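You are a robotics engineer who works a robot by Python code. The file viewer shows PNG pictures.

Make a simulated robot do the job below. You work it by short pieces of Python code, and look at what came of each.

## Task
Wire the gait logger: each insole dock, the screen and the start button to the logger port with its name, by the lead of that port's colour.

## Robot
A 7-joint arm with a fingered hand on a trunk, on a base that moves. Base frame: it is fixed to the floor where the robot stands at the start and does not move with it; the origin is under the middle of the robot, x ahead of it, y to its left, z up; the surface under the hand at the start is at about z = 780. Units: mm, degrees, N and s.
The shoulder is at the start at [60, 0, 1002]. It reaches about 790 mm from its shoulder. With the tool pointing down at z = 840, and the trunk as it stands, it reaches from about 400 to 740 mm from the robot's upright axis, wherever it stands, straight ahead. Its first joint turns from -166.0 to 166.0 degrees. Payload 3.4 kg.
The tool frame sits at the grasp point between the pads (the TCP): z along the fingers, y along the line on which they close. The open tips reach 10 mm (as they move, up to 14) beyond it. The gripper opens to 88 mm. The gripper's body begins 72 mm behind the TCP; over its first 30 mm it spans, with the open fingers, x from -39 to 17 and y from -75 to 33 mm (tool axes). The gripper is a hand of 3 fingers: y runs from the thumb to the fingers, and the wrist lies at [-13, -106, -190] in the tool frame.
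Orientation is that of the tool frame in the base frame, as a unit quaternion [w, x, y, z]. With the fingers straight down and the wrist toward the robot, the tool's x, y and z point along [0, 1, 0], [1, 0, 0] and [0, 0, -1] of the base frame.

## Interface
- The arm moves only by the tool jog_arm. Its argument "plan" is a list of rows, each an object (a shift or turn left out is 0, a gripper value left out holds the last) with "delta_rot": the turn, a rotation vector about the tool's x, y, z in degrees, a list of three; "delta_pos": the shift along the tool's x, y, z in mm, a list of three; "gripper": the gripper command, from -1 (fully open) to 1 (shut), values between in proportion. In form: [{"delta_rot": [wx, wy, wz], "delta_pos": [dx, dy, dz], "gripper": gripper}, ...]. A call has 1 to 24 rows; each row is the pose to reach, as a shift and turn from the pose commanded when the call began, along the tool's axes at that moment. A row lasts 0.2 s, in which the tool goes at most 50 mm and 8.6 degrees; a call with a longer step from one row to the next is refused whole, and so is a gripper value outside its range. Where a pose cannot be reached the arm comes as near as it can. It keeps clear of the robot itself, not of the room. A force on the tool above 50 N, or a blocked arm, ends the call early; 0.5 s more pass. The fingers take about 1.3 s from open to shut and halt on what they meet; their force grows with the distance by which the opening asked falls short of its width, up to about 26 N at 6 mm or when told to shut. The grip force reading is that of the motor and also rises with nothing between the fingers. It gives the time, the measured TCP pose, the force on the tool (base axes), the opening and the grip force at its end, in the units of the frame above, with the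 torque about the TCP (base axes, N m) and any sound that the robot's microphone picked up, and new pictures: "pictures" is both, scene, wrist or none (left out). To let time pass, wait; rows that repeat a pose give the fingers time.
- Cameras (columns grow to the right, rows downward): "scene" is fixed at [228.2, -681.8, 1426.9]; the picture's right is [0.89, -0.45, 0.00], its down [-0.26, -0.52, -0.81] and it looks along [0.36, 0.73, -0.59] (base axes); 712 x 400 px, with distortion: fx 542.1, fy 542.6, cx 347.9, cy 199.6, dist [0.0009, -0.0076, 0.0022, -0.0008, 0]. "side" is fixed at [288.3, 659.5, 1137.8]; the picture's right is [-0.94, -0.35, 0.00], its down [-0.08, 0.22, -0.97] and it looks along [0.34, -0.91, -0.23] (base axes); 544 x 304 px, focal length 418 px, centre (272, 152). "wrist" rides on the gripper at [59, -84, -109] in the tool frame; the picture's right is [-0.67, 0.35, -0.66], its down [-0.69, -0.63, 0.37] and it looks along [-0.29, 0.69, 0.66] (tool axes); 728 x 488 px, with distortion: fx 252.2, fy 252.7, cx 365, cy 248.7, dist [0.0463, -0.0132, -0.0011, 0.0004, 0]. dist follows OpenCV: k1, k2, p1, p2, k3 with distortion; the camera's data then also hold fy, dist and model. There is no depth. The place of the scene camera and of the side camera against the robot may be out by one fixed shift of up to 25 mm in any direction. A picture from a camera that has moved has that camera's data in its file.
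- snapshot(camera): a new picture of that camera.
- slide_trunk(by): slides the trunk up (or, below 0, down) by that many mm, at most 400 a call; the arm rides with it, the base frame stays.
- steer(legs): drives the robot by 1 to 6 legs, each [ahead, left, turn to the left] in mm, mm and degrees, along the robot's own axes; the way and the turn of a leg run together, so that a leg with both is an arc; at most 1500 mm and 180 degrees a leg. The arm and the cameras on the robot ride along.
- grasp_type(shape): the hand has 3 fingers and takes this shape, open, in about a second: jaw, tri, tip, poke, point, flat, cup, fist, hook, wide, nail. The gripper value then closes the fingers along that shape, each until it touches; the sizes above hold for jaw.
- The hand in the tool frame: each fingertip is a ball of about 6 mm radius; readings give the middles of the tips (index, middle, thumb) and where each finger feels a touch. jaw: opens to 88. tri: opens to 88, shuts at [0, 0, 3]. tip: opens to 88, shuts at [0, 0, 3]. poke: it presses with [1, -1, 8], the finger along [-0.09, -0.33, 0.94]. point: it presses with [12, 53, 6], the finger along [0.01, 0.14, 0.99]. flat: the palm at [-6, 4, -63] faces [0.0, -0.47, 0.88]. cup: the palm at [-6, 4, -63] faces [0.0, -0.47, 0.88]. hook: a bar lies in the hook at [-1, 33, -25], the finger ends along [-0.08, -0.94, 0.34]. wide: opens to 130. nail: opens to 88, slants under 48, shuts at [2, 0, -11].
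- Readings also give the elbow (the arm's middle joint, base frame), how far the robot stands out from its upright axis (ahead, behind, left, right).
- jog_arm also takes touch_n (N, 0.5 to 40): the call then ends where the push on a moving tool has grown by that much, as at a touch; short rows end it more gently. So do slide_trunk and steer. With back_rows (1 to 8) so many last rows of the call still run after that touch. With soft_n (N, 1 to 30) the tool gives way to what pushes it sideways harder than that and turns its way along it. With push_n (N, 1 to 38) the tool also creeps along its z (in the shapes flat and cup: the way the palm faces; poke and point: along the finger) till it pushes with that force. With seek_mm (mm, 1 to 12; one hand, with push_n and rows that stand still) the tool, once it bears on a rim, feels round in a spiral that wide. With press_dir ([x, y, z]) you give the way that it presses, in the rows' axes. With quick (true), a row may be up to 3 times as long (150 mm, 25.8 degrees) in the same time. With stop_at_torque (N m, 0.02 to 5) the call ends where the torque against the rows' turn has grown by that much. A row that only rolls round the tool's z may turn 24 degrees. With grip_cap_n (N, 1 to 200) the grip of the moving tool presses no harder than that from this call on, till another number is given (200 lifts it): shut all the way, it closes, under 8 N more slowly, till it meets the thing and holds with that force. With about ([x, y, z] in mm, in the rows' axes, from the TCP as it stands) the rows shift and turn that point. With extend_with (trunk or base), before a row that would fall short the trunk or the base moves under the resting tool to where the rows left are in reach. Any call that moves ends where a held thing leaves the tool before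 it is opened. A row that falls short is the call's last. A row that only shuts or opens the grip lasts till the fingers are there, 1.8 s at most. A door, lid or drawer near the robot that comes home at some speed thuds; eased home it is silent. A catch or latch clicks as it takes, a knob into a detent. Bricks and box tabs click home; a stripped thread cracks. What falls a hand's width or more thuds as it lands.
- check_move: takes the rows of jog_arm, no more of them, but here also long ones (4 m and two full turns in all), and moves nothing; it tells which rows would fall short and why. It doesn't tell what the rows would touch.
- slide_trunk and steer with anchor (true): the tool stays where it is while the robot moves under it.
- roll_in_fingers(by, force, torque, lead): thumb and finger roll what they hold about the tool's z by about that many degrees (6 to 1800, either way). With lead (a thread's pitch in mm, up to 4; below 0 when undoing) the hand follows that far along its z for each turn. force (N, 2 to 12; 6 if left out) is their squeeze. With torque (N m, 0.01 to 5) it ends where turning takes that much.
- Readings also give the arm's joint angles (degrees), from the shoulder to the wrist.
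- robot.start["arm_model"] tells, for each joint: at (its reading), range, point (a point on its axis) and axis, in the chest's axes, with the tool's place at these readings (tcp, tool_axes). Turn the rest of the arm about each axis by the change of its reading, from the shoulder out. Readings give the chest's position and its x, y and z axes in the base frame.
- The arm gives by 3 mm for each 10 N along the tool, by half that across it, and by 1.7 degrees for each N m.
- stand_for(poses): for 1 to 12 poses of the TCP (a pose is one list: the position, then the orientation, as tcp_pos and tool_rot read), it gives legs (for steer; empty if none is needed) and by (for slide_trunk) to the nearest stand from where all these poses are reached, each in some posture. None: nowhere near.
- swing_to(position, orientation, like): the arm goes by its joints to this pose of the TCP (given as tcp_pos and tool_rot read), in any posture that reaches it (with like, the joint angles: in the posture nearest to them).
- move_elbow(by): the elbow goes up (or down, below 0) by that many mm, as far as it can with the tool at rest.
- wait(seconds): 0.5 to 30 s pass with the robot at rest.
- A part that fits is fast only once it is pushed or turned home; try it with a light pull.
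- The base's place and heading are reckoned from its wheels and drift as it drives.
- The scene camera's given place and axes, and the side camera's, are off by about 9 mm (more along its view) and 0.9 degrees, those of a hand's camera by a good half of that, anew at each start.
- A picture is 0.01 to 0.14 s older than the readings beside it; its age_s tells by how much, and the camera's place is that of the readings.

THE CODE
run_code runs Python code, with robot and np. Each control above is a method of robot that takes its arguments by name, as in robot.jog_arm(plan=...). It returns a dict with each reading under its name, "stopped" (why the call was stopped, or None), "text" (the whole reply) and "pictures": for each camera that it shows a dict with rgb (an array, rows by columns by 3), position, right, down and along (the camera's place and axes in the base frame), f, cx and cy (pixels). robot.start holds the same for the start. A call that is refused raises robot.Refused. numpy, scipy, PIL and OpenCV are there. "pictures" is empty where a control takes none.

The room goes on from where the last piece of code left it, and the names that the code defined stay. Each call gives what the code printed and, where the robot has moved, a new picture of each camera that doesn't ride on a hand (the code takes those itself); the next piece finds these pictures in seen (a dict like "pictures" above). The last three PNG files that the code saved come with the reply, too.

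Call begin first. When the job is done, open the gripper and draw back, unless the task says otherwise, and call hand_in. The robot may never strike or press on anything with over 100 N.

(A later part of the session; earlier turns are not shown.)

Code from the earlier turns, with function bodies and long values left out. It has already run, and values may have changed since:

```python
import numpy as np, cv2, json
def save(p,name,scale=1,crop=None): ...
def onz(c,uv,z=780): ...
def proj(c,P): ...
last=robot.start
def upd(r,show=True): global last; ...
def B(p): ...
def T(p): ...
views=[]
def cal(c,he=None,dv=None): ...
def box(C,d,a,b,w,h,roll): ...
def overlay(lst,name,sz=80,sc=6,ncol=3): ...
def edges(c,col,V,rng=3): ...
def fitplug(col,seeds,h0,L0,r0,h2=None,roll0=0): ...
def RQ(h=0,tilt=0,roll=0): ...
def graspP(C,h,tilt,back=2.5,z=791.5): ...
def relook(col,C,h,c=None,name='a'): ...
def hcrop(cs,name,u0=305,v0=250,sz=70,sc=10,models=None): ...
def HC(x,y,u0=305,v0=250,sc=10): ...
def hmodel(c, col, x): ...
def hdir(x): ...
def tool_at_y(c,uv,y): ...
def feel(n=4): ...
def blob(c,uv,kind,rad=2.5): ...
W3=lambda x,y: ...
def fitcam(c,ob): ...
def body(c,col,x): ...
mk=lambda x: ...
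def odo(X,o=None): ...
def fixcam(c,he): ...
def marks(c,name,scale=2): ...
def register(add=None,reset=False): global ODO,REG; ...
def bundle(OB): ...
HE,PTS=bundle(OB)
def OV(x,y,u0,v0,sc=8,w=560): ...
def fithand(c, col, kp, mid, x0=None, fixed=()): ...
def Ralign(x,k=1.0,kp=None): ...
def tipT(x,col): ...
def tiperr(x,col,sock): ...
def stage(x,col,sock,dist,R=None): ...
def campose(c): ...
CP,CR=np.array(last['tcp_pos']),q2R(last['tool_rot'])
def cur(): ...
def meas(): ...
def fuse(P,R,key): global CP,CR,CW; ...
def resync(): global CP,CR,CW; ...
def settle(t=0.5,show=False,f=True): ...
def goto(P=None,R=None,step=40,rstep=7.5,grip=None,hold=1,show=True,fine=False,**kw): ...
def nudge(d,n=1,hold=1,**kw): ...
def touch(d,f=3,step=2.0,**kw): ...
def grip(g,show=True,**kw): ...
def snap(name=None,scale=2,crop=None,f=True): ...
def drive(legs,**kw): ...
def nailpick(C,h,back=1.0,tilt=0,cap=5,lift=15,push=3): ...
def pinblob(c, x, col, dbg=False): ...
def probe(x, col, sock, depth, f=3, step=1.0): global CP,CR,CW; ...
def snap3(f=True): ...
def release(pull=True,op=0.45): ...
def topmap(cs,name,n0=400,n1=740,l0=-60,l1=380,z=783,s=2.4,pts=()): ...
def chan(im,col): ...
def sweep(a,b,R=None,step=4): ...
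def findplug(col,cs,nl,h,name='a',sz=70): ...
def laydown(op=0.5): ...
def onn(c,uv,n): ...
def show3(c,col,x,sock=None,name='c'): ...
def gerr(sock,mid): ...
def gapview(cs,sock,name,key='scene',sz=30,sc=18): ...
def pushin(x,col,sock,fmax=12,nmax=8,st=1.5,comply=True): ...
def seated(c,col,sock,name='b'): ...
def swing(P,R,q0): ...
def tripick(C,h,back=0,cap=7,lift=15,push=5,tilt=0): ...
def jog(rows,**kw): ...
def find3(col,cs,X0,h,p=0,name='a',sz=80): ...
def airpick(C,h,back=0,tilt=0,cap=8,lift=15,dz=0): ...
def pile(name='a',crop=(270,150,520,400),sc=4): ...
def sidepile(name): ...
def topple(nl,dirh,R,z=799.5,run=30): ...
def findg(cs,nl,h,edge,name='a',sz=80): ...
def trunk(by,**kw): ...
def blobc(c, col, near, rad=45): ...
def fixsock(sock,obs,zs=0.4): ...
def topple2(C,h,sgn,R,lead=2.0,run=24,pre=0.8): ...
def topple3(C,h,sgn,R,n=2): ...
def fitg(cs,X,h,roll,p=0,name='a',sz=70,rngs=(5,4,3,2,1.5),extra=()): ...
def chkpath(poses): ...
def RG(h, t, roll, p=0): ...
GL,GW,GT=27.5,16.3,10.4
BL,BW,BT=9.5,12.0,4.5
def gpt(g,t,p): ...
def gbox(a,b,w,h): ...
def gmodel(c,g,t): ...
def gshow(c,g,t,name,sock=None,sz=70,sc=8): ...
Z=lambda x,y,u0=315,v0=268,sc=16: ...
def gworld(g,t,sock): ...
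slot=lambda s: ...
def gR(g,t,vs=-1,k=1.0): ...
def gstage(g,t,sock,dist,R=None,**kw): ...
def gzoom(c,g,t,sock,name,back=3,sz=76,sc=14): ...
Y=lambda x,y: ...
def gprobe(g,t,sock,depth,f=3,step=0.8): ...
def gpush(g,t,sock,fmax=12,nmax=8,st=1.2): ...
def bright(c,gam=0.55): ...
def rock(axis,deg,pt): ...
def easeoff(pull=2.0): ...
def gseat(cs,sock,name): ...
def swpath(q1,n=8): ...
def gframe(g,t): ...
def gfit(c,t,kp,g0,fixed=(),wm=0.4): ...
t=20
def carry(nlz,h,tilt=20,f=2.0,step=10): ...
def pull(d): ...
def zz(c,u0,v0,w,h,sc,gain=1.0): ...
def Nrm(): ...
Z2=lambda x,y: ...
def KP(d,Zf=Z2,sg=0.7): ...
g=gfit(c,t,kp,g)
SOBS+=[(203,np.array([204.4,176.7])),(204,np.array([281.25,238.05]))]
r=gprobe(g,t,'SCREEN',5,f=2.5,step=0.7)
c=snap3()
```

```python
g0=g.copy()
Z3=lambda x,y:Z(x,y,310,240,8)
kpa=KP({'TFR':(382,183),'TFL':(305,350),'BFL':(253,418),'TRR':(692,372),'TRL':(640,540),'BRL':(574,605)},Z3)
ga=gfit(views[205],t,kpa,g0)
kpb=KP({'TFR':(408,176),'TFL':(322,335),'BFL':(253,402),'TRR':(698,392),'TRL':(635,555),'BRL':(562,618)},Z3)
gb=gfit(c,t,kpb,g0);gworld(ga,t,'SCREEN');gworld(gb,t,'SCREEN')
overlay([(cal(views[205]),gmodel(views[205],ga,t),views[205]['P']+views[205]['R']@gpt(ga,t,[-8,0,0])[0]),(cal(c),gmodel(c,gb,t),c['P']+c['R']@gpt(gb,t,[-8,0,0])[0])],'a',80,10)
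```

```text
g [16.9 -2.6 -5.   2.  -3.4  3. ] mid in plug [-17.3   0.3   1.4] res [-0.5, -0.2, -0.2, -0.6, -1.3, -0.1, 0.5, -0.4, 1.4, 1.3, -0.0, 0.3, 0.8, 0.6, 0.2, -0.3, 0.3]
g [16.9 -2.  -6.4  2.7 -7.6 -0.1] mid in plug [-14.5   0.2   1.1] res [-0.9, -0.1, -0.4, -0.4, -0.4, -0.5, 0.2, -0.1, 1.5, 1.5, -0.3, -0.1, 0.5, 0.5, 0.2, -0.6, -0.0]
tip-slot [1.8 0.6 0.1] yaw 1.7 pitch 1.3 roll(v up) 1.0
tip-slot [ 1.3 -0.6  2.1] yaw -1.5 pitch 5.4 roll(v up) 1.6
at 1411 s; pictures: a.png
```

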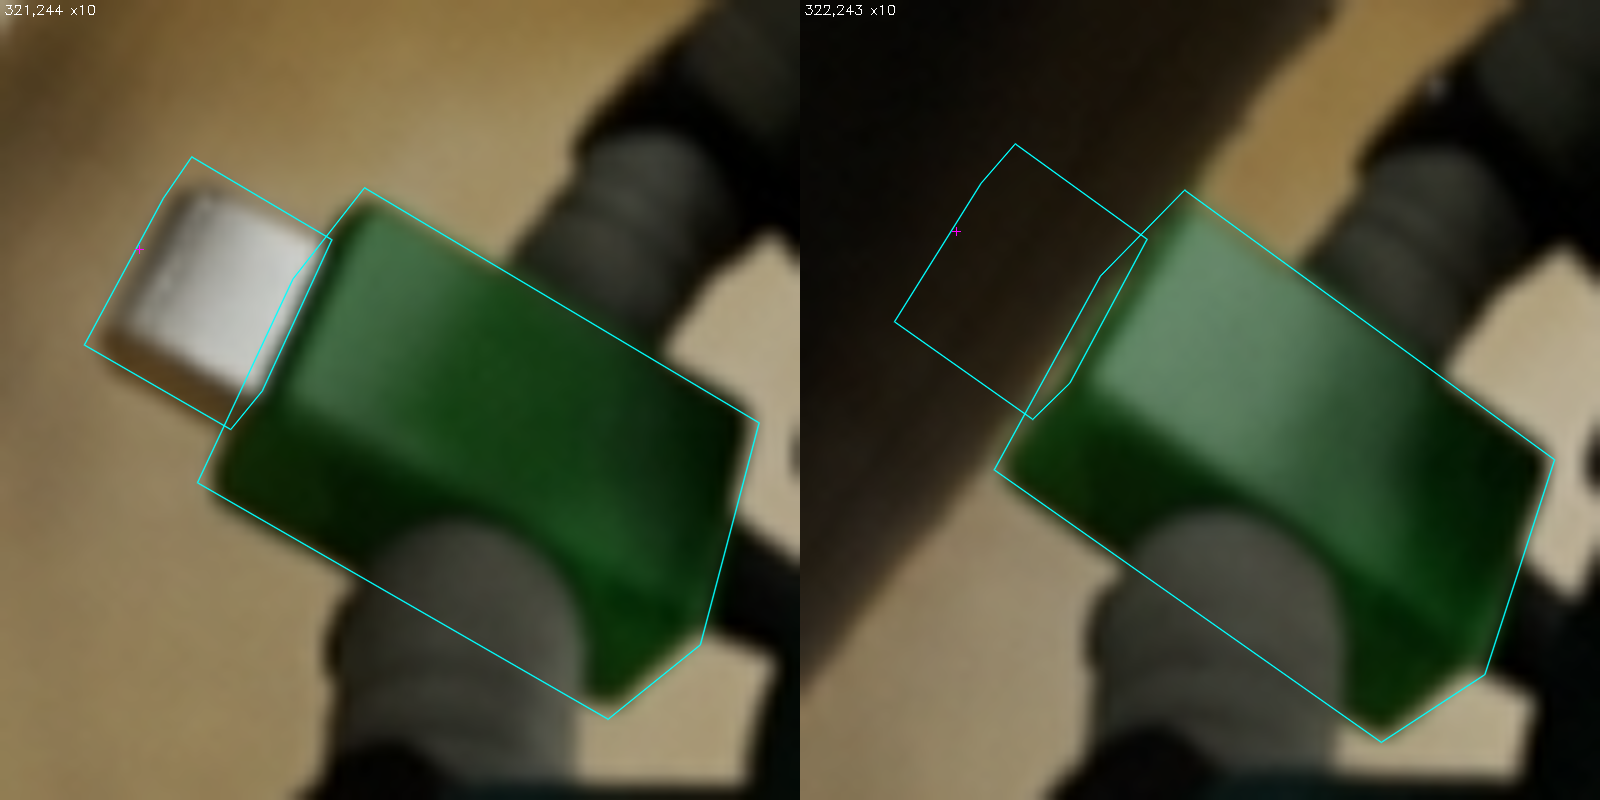

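```python
def st(tag=''): print(tag,T(meas()[0]),'cmd',T(CP),'F',T(last['mean force']),last['fingertips'][0],last['fingertips'][2],last['finger_force'])
nudge([0,0,0.8],1,3);st()
nudge([0,0,0.8],1,3);st()
c1=snap3()
r=nudge([1,0,0],1,3);st(r.get('heard'))
r=nudge([1,0,0],1,3);st(r.get('heard'))
c=snap3();save(np.hstack([zz(c1,310,240,100,90,8,1.3),zz(c,310,240,100,90,8,1.3)]),'a')
```

```text
[ 710.6 -252.9  815.8] cmd [ 709.5 -254.3  815.7] F [-0.6  1.5 -0.2] [2.0, 11.1, -10.4] [3.3, -14.9, -11.0] 8.6
 [ 709.3 -253.1  816.9] cmd [ 709.5 -254.3  816.5] F [-0.7  0.6 -0.6] [2.0, 11.1, -10.4] [3.1, -15.6, -11.1] 8.6
view 208 [ 709.4 -254.   816.5]
None [ 710.  -254.4  817.3] cmd [ 710.4 -254.   816.5] F [-1.4  0.2 -0.7] [2.0, 11.1, -10.4] [2.6, -15.1, -11.5] 8.6
None [ 710.4 -254.5  817. ] cmd [ 711.4 -254.   816.5] F [-1.9 -0.1 -0.1] [4.6, 10.8, -9.1] [1.7, -14.3, -10.9] 9.5
view 209 [ 711.2 -253.9  816.8]
at 1416 s; pictures: scene, side, a.png
```

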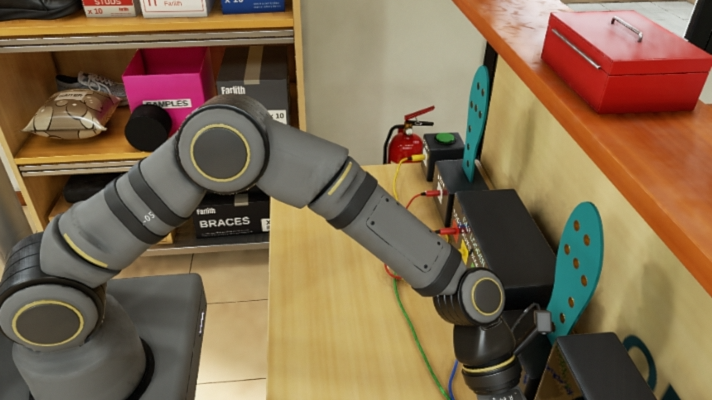

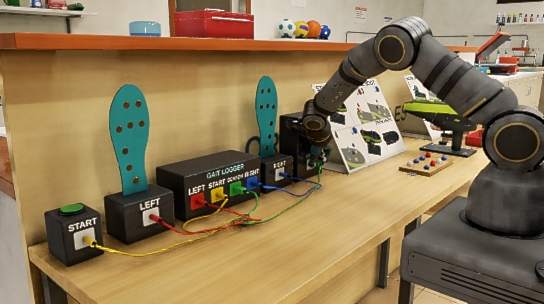

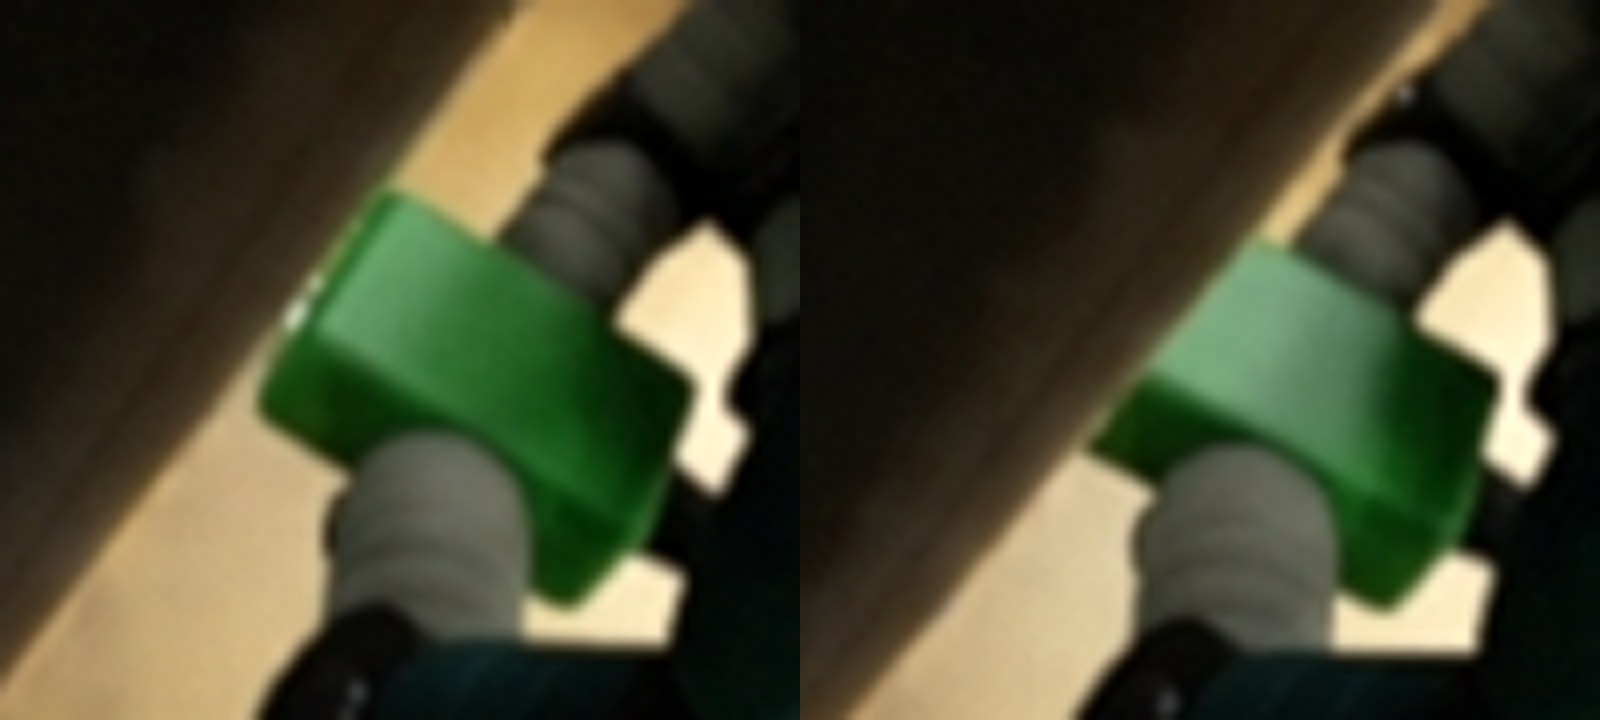

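```python
g=ga.copy()
ok=gpush(g,t,'SCREEN',fmax=8,nmax=6,st=1.2)
c=snap3();save(zz(c,290,220,140,120,8,1.3),'a');print(ok,last.get('touch'))
overlay([(c['side'],gmodel(c,g,t)+[PTS['SCREEN']],PTS['SCREEN'])],'b',50,16)
```

```text
depth [3.9 1.3 2.9] cmd 4.7 F [-2.6  0.7  0.2] [2.3, 10.4, -10.1] [2.3, -14.4, -10.9] 11.2 18.8
depth [4.8 0.5 3.9] cmd 5.9 F [-4.   0.3  0.1] [2.3, 10.4, -10.1] [2.3, -14.4, -10.9] 11.2 19.0
depth [5.1 0.2 4. ] cmd 7.1 F [-5.6  0.8 -0.1] [2.3, 10.4, -10.1] [2.3, -14.4, -10.9] 11.2 19.3
depth [ 4.4 -0.8  2.7] cmd 8.3 F [-8.3  0.6 -0.7] [2.3, 10.4, -10.1] [1.1, -14.7, -10.6] 11.2 19.8
view 210 [ 715.3 -254.1  817. ]
False [[1.5, 7.4, -8.9], None, [-0.2, -11.6, -9.5]]
at 1420 s; pictures: scene, side, a.png, b.png
```

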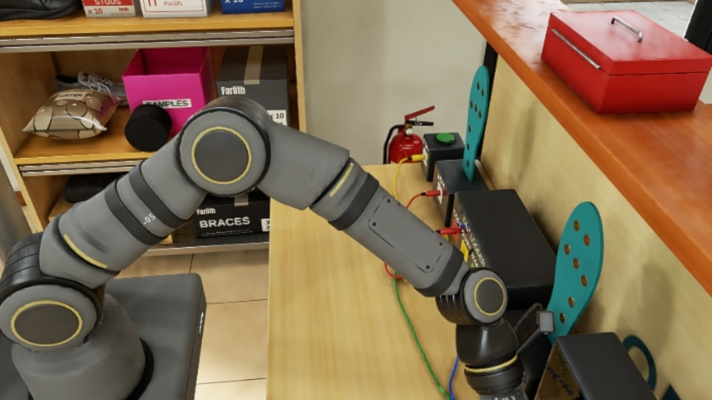

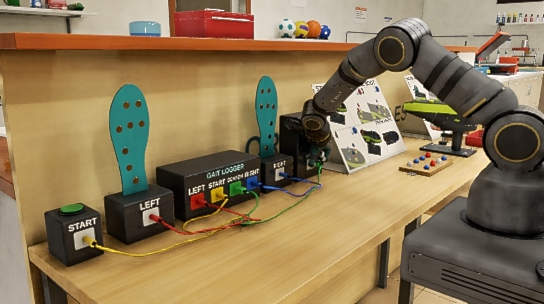

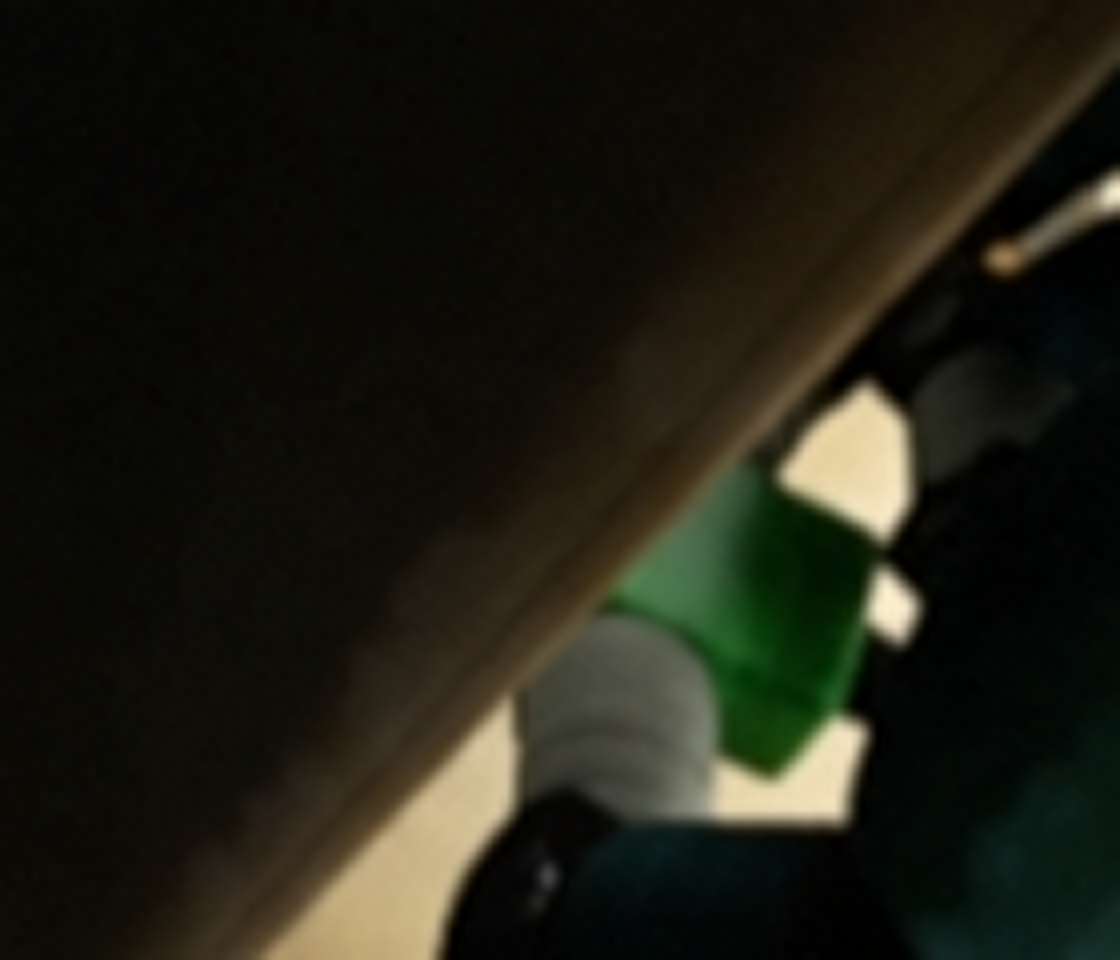

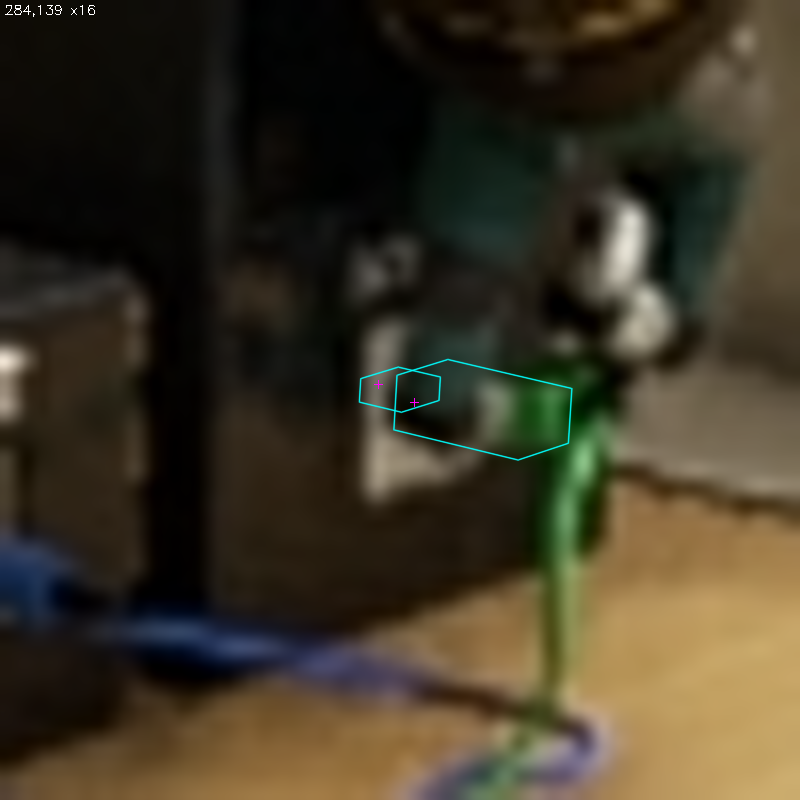

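```python
pt=gpt(g,t,[BL-2.5,0,0])[0]
r=rock([1,0,0],3.0,pt);st(r.get('heard'))
if 'heard' not in r and not r['stopped']:
    r=rock([0,1,0],3.0,pt);st(r.get('heard'))
c=snap3();save(zz(c,290,220,140,120,8,1.3),'a');print(last.get('touch'))
```

```text
rock [1, 0, 0] F [-4.5  0.7 -0.1] None None [ 713.6 -253.2  818.4]
None [ 713.6 -253.2  818.4] cmd [ 715.3 -254.1  817. ] F [-4.5  0.7 -0.1] [2.3, 10.4, -10.1] [3.5, -14.9, -11.2] 19.3
rock [0, 1, 0] F [-6.1  1.2 -0.9] None None [ 714.7 -254.   819. ]
None [ 714.7 -254.   819. ] cmd [ 715.3 -254.1  817. ] F [-6.1  1.2 -0.9] [2.3, 10.4, -10.1] [3.5, -14.9, -11.2] 18.8
view 211 [ 715.1 -254.   817.2]
[[1.3, 7.2, -9.3], None, [1.1, -11.3, -7.7]]
at 1425 s; pictures: scene, side, a.png
```

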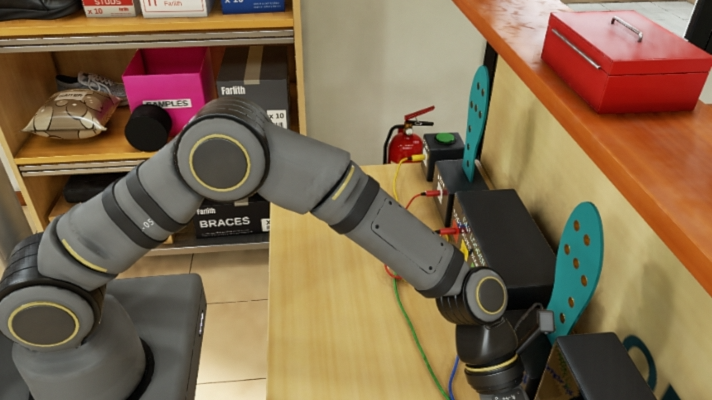

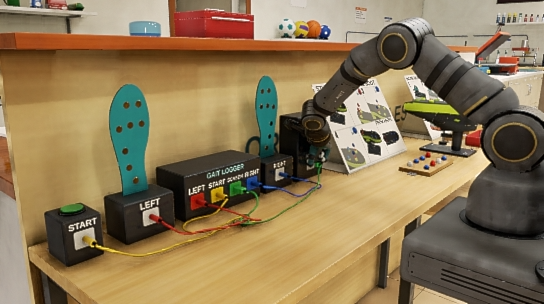

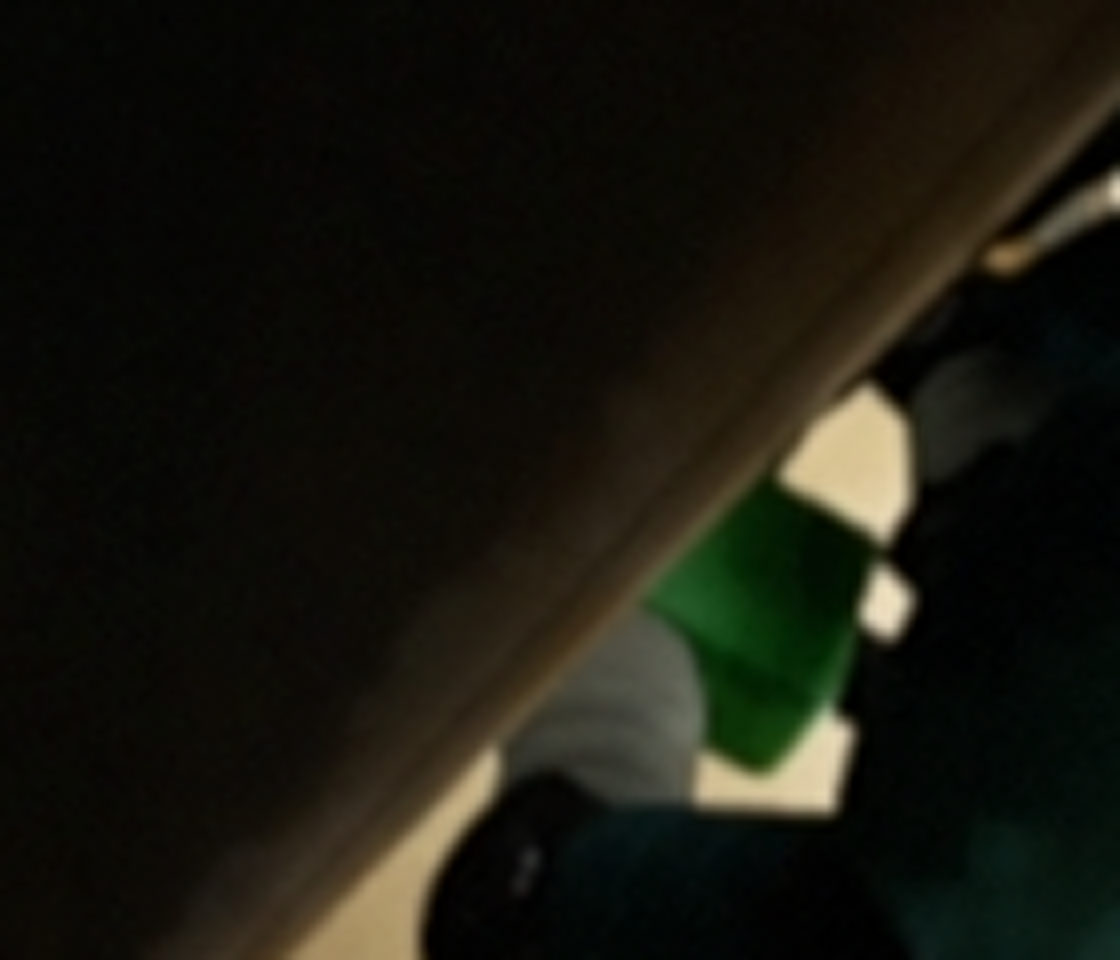

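```python
def reardepth(c,d,u0=290,v0=220,sc=8):
    out=[]
    for k,uv in d.items():
        z=825+(GT/2 if k[0]=='T' else -GT/2);X=T(onz(cal(c),Z(*uv,u0,v0,sc),z+0.0));out.append((k,X[:2].round(1).tolist(),round(X[0]+GL+BL-T(PTS['SCREEN'])[0],1)))
    print(out)
reardepth(views[207],{'TRR':(698,392),'TRL':(635,555),'BRL':(562,618)},310,240)
reardepth(views[210],{'TRR':(885,550),'TRL':(838,712),'BRL':(772,785)})
reardepth(views[211],{'TRR':(880,548),'TRL':(828,705),'BRL':(765,780)})
ok=gpush(g,t,'SCREEN',fmax=10.5,nmax=5,st=1.2)
c=snap3();save(zz(c,290,220,140,120,8,1.3),'a');print(ok,last.get('touch'))
```

```text
[('TRR', [696.3, -258.3], np.float64(1.5)), ('TRL', [697.2, -243.0], np.float64(2.4)), ('BRL', [697.3, -242.6], np.float64(2.5))]
[('TRR', [699.4, -261.5], np.float64(4.6)), ('TRL', [699.4, -246.4], np.float64(4.6)), ('BRL', [698.7, -245.5], np.float64(3.9))]
[('TRR', [699.5, -261.4], np.float64(4.7)), ('TRL', [699.9, -246.4], np.float64(5.2)), ('BRL', [699.0, -245.5], np.float64(4.2))]
depth [7.3 0.7 3.9] cmd 8.6 F [-7.7  1.5 -0.7] [2.3, 10.4, -10.1] [3.5, -14.9, -11.2] 11.3 19.2
depth [7.3 0.9 3.8] cmd 9.8 F [-8.6  0.6 -0.7] [2.3, 10.4, -10.1] [1.9, -15.6, -11.2] 11.3 19.2
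depth [9.  1.  3.6] cmd 11.0 F [-10.2   0.2  -0.2] [2.3, 10.4, -10.1] [1.8, -15.3, -11.7] 11.4 19.1
depth [9.6 0.8 3.3] cmd 12.2 F [-10.5   0.6  -0.6] [2.3, 10.4, -10.1] [1.8, -15.3, -11.7] 11.4 19.2
depth [10.3  1.8  1.9] cmd 13.4 F [-10.4   0.4  -0.8] [2.3, 10.4, -10.1] [1.8, -15.3, -11.7] 11.4 18.7
view 212 [ 720.4 -253.4  816.9]
False [[0.8, 7.5, -9.5], None, [1.3, -10.5, -8.6]]
at 1429 s; pictures: scene, side, a.png
```

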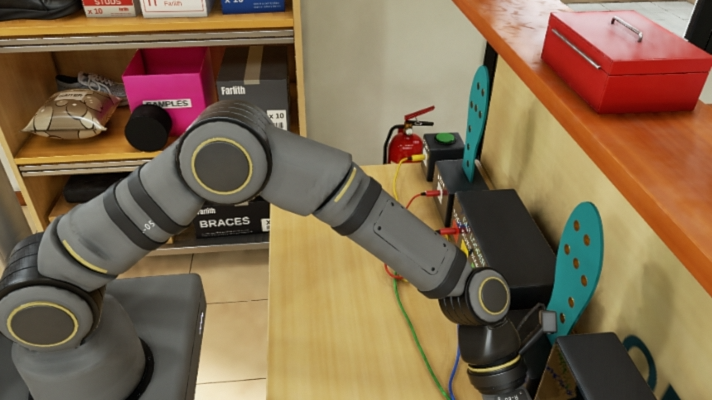

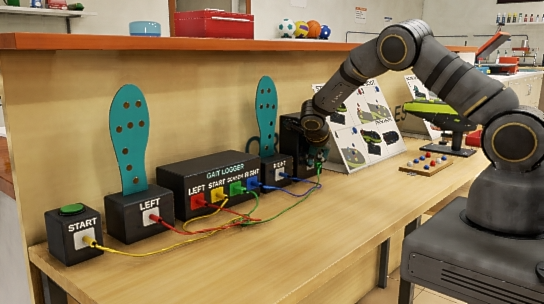

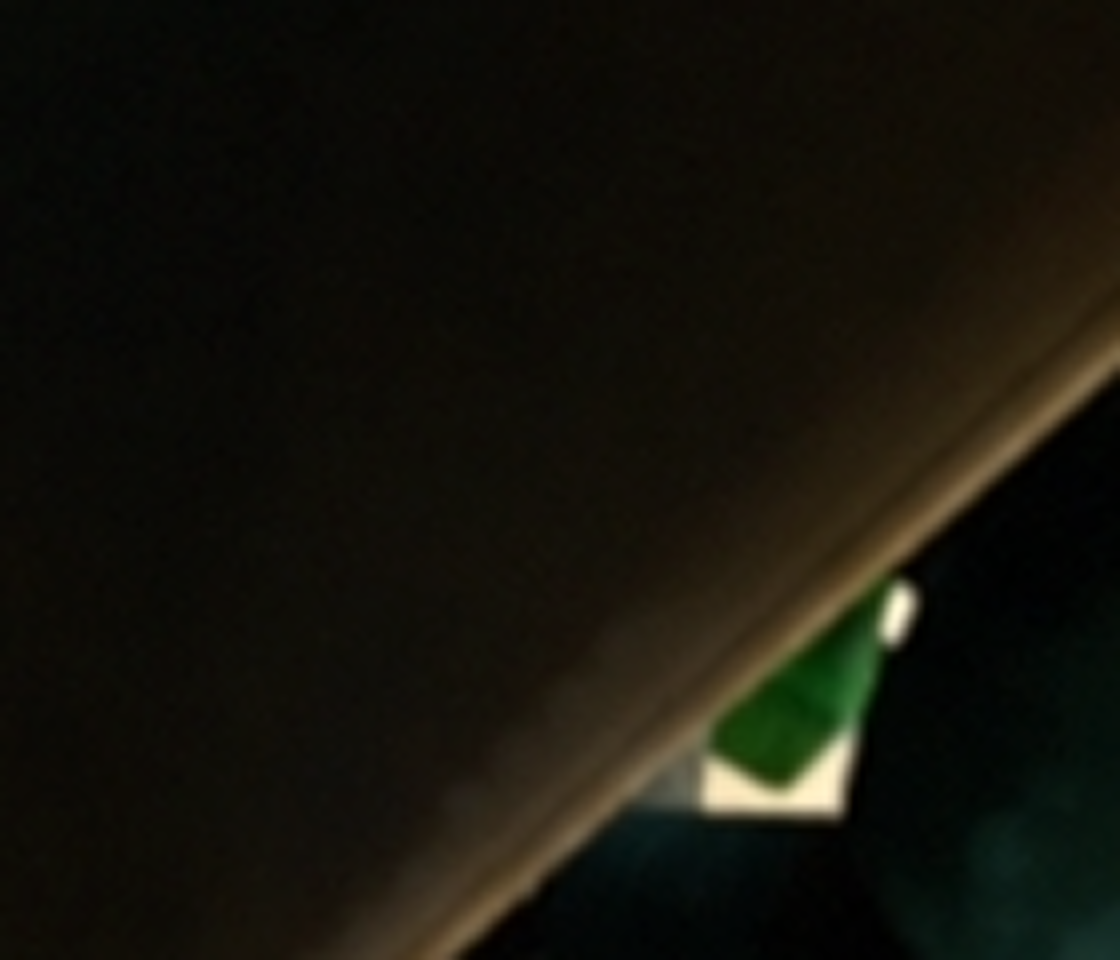

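```python
a=[zz(views[i]['scene'],540,320,110,80,5) for i in (203,211,212)]
save(np.hstack(a),'a')
def shift(A,Bm,box):
    x0,y0,x1,y1=box;a=cv2.cvtColor(A[y0:y1,x0:x1],cv2.COLOR_RGB2GRAY).astype(np.float32);b=cv2.cvtColor(Bm[y0:y1,x0:x1],cv2.COLOR_RGB2GRAY).astype(np.float32)
    w=np.eye(2,3,dtype=np.float32);cc,w=cv2.findTransformECC(a,b,w,cv2.MOTION_TRANSLATION,(3,100,1e-5),None,1);return w[:,2].round(2),round(cc,3)
for i in (210,211,212): print(i,shift(views[203]['scene']['rgb'],views[i]['scene']['rgb'],(585,325,660,398)))
reardepth(c,{'TRL':(852,722),'BRL':(780,795)});print(T(meas()[0]),T(c['P']))
```

```text
210 (array([0.1, 0.2], dtype=float32), 0.992)
211 (array([0.1, 0.2], dtype=float32), 0.992)
212 (array([0.1, 0.2], dtype=float32), 0.992)
[('TRL', [703.2, -245.5], np.float64(8.5)), ('BRL', [702.9, -244.3], np.float64(8.2))]
[ 718.1 -252.9  816.5] [ 720.4 -253.4  816.9]
at 1429 s; pictures: a.png
```

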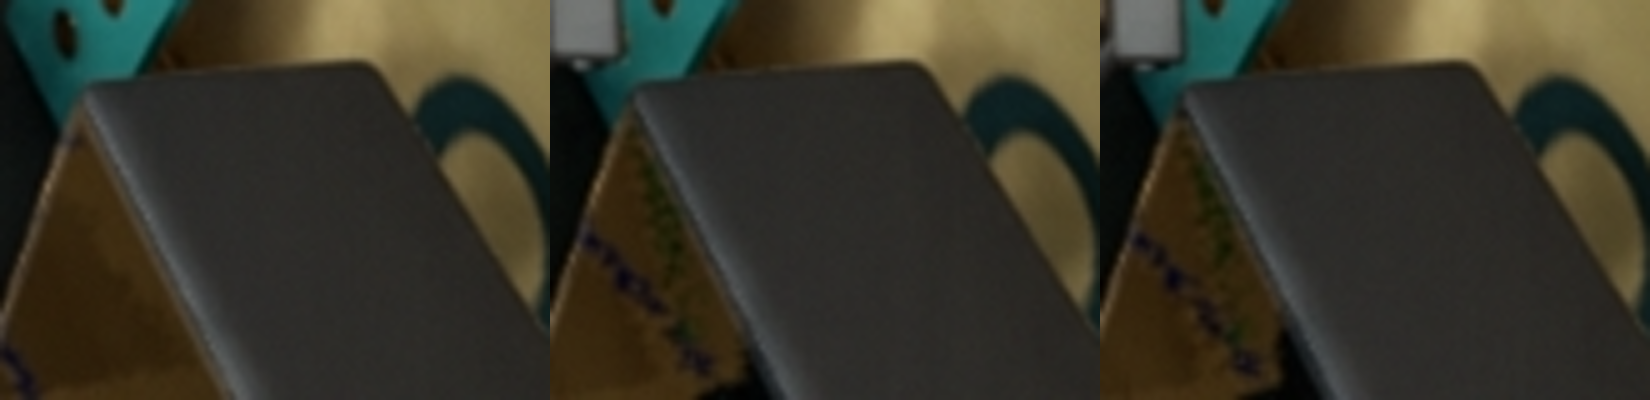

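```python
ok=gpush(g,t,'SCREEN',fmax=13.5,nmax=4,st=1.1)
print(ok,last.get('heard'),last.get('touch'))
c=snap3();save(zz(c,290,220,140,120,8,1.3),'a');save(c['scene'],'b',6,(460,270,640,400))
```

```text
depth [10.5  1.   0.7] cmd 13.8 F [-11.2   0.1  -0.2] [2.3, 10.4, -10.1] [1.8, -15.3, -11.7] 11.4 18.5
SOUND heard snap
depth [13.2  0.8  2.5] cmd 14.9 F [-10.6   1.1   0.3] [2.3, 10.4, -10.1] [1.8, -15.3, -11.7] 11.4 19.1
True snap [[0.8, 7.0, -8.4], None, [1.4, -10.9, -9.4]]
view 213 [ 722.2 -253.4  816.9]
at 1431 s; pictures: scene, side, a.png, b.png
```

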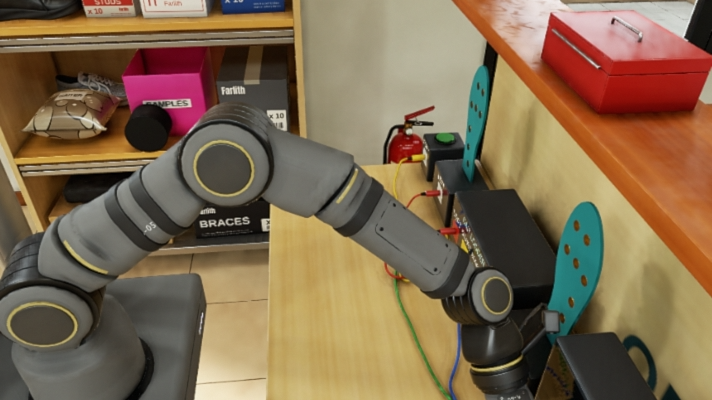

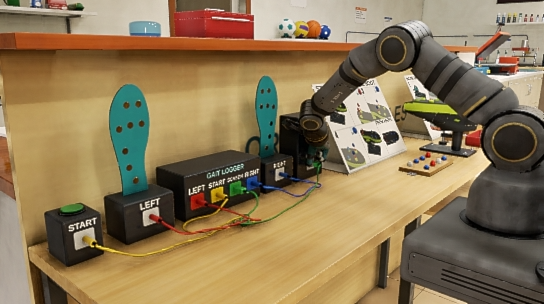

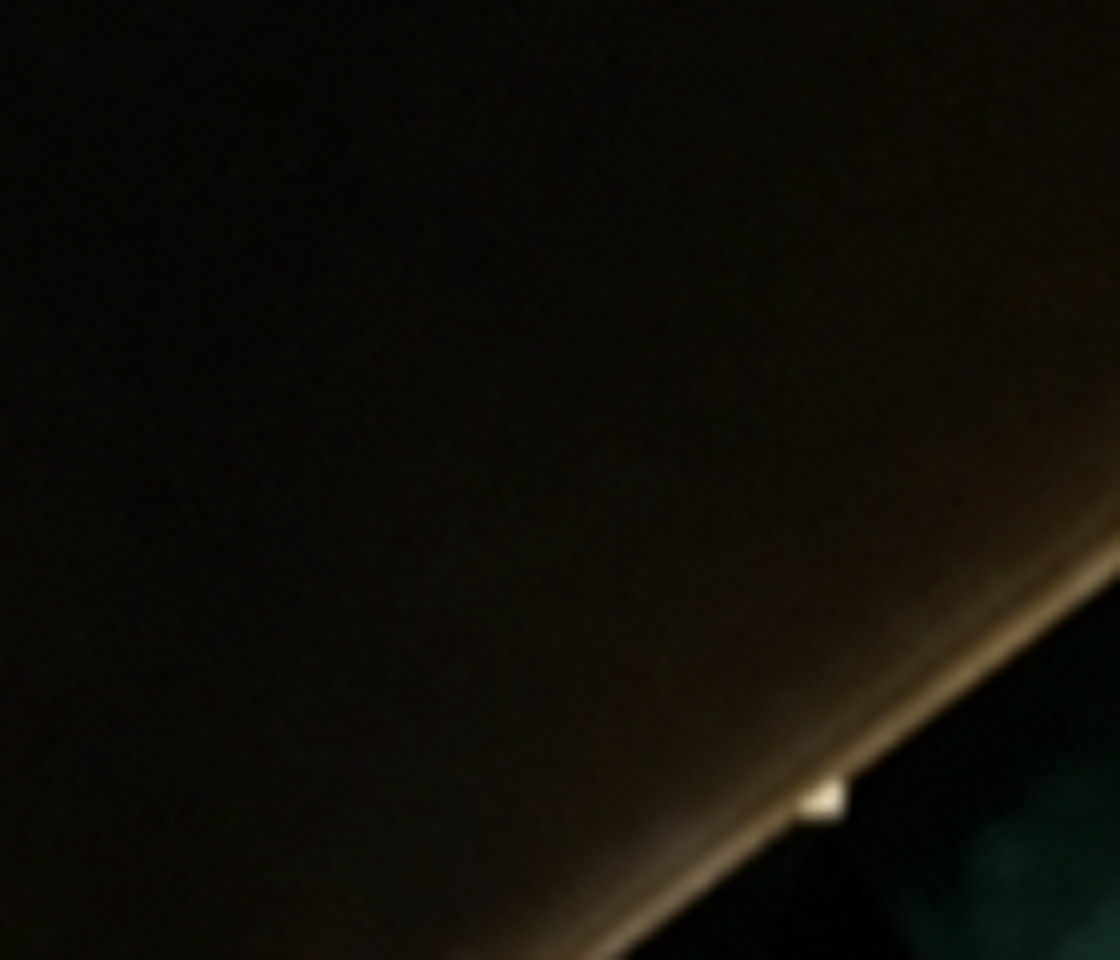

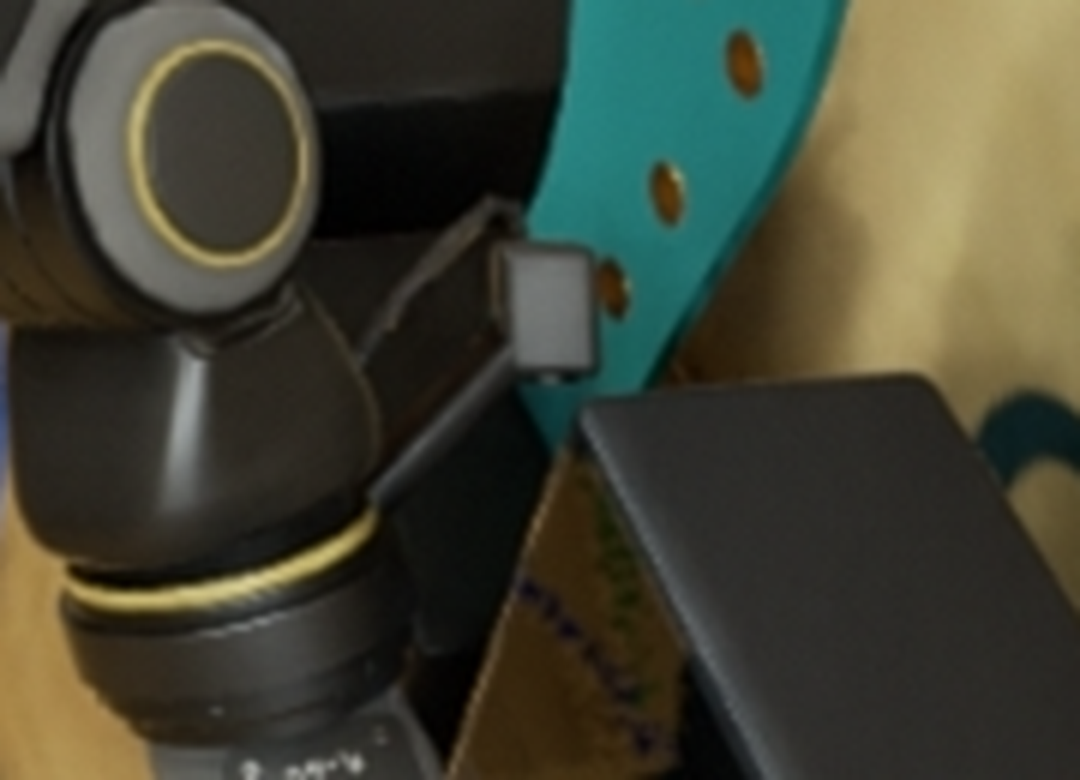

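```python
ok=gpush(g,t,'SCREEN',fmax=13.3,nmax=4,st=1.0)
print(shift(views[203]['scene']['rgb'],robot.snapshot(camera='scene')['pictures']['scene']['rgb'],(585,325,660,398)))
easeoff(2.5);st()
```

```text
depth [13.6  0.7  2.5] cmd 15.5 F [-10.5  -0.1  -0.6] [2.3, 10.4, -10.1] [1.8, -15.3, -11.7] 11.5 18.7
depth [14.2  0.3  0.6] cmd 16.5 F [-13.5   0.4  -1.4] [2.3, 10.4, -10.1] [0.9, -15.1, -12.3] 11.5 18.9
(array([0.1, 0.1], dtype=float32), 0.992)
ease F [-8.3 -0.2 -0.7] [ 721.5 -254.3  815.3]
ease F [-5.  -1.4 -1.6] [ 722.  -254.8  816.1]
ease F [-1.8 -1.  -1.9] [ 721.5 -254.9  816.1]
ease F [-0.4 -2.3 -2.7] [ 720.3 -254.2  816.8]
ease F [ 1.8 -1.8 -2.6] [ 719.3 -254.8  816.3]
ease F [ 3.3 -1.7 -2.1] [ 718.7 -254.2  816.8]
Traceback (most recent call last):
  File "code197", line 3, in <module>
    easeoff(2.5);st()
                 ~~^^
  File "code191", line 1, in st
    def st(tag=''): print(tag,T(meas()[0]),'cmd',T(CP),'F',T(last['mean force']),last['fingertips'][0],last['fingertips'][2],last['finger_force'])
                                                             ~~~~^^^^^^^^^^^^^^
KeyError: 'mean force'
at 1437 s; pictures: scene, side
```

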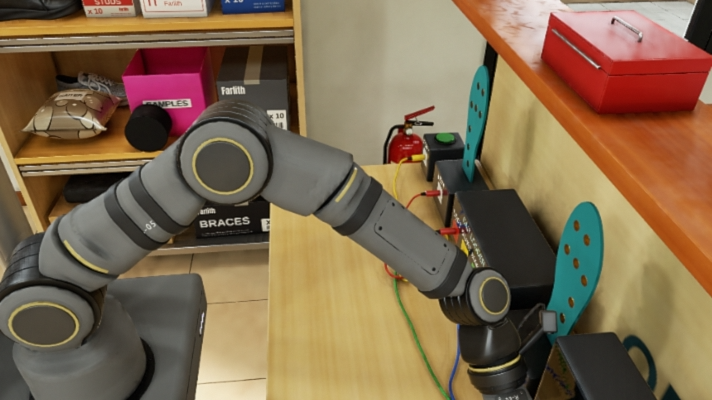

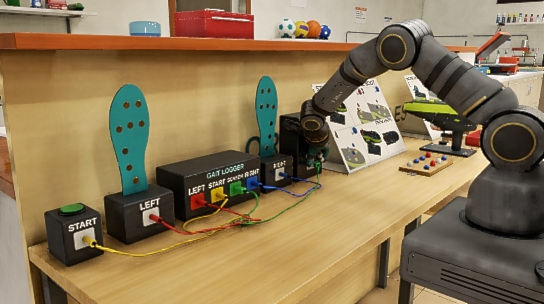

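```python
settle();nudge([0,-0.5,-0.8],1,3);st()
nudge(T(Nrm()*3.5),3,3);st()
nudge(T(Nrm()*1.5),1,3);st()
nudge(T(-Nrm()*3.8),3,3);st()
r=jog([{'gripper':g_} for g_ in (0.66,0.55,0.4,0.3,0.3,0.3)]);st()
r=touch(B([-4,0,22]),3,2.5)
if not r['stopped']:
    r=goto(cur()[0]+B([-45,0,8]),None,step=8,touch_n=3)
c=snap3();marks(c,'a')
```

```text
[ 719.9 -253.1  816.9] cmd [ 716.5 -254.   816.1] F [ 1.1  1.3 -0.9] [1.5, 11.3, -9.2] [3.1, -14.9, -10.5] 8.9
 [ 719.2 -254.3  817.2] cmd [ 720.  -254.   816.1] F [-3.   0.6  0.3] [1.5, 11.3, -9.2] [2.2, -14.9, -12.0] 19.1
 [ 719.5 -254.5  817. ] cmd [ 721.5 -254.   816.1] F [-4.7  1.4  0.2] [1.5, 11.3, -9.2] [2.2, -14.9, -12.0] 19.2
 [ 720.6 -253.2  816.5] cmd [ 717.7 -254.   816.1] F [-1.2 -0.9  0.3] [1.5, 11.3, -9.2] [2.4, -15.4, -11.8] 8.9
 [ 720.7 -253.8  816. ] cmd [ 717.7 -254.   816.1] F [-0.2 -0.2  0.4] [0.0, 20.8, -10.7] [0.8, -20.9, -11.6] 0.0
touch [ 716.4 -254.6  839. ] F [-0.7  0.2  1.1] stop None
at [ 669.1 -253.8  846.5] err 0.6 F [ 0.  -0.6 -0.1] w 29.6 q [-10.0, 34.1, -20.1, 100.6, 133.7, -37.1, -51.9]
view 214 [ 669.2 -253.7  846.3]
{'SCREEN': [535.0, 525.0]}
at 1450 s; pictures: scene, side, a.png
```

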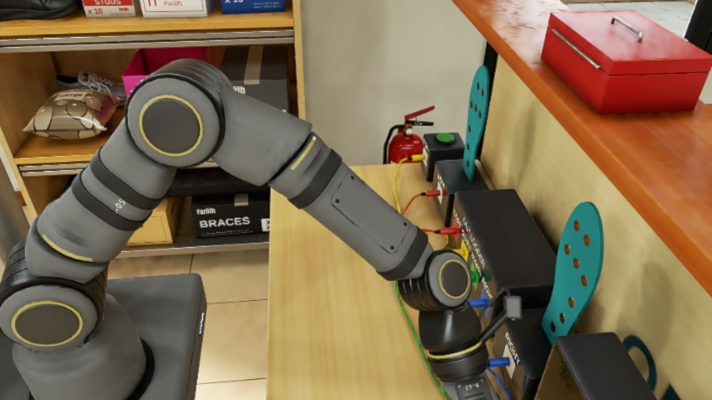

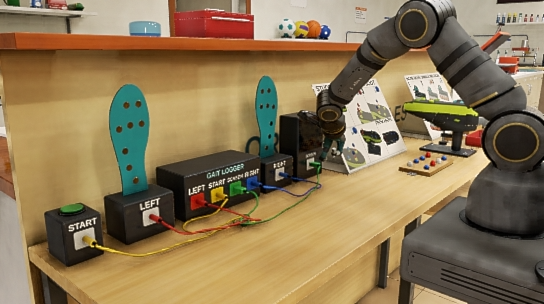

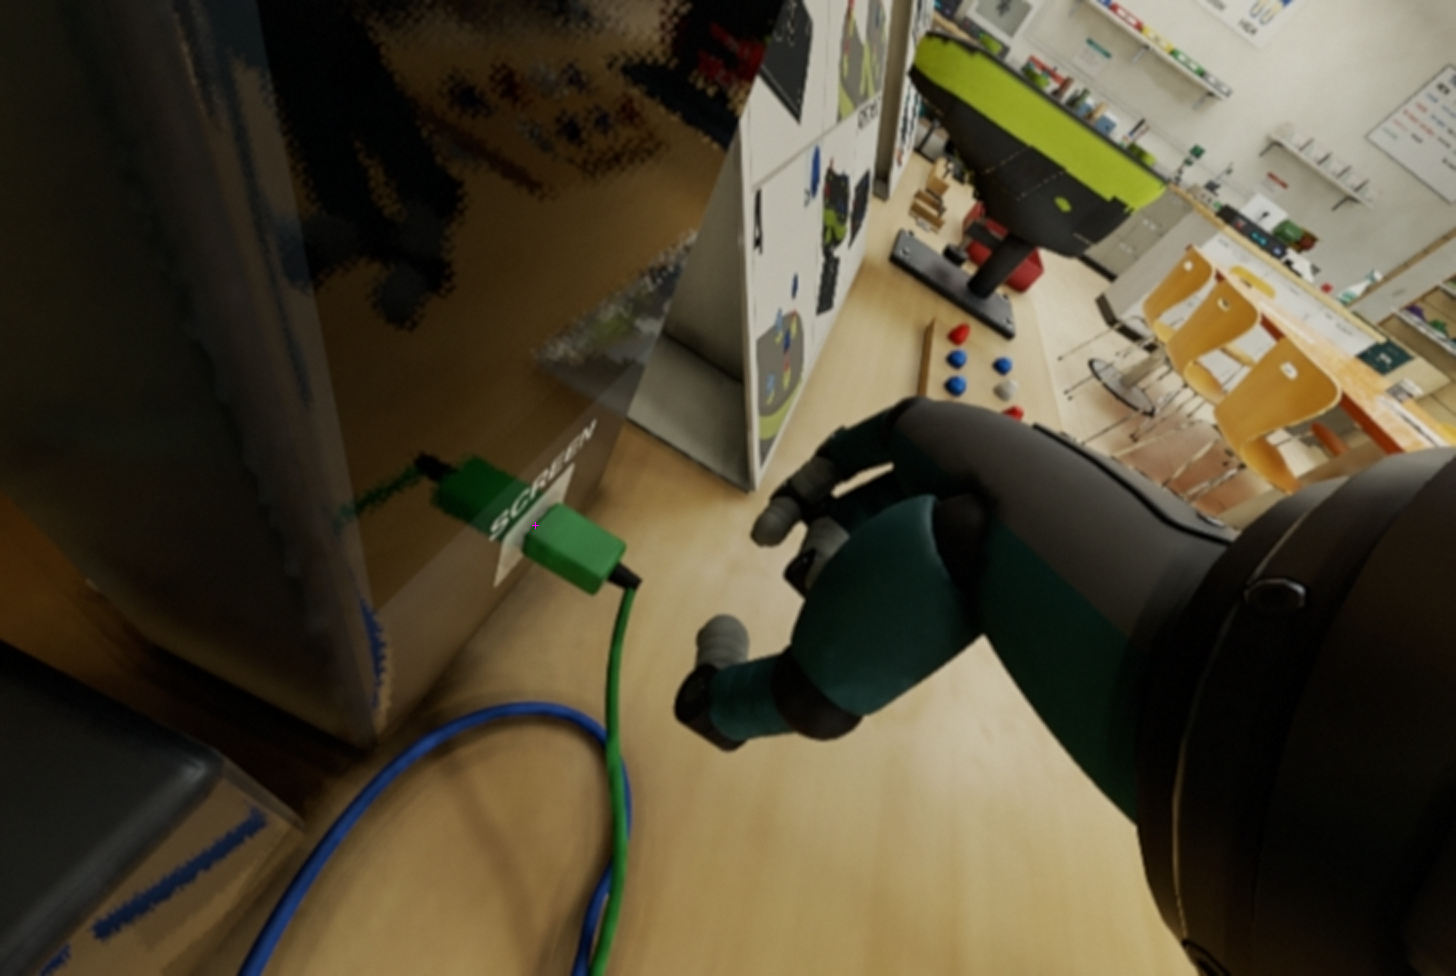

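```python
r=goto(B([692,-245,850]),RQ(0,20),step=8,touch_n=3)
c2=snap3()
V=box(PTS['SCREEN'],Nrm(),-GL,0,GW,GT,0)
overlay([(cal(c),[V],PTS['SCREEN']-Nrm()*10),(cal(c2),[V],PTS['SCREEN']-Nrm()*10)],'a',80,10)
save(np.hstack([zz(v,*(proj(cal(v),PTS['SCREEN']-Nrm()*10)[0]-40).astype(int),80,80,10,1.3) for v in (c,c2)]),'b');print(T(cal(c2)['position']))
```

```text
at [ 692.2 -245.3  849.8] err 0.4 F [0.2 0.2 0.1] w 29.6 q [-8.8, 35.9, -18.5, 96.5, 134.6, -36.4, -52.8]
view 215 [ 692.1 -245.4  849.7]
[ 712.2 -155.9  977.2]
at 1453 s; pictures: scene, side, a.png, b.png
```

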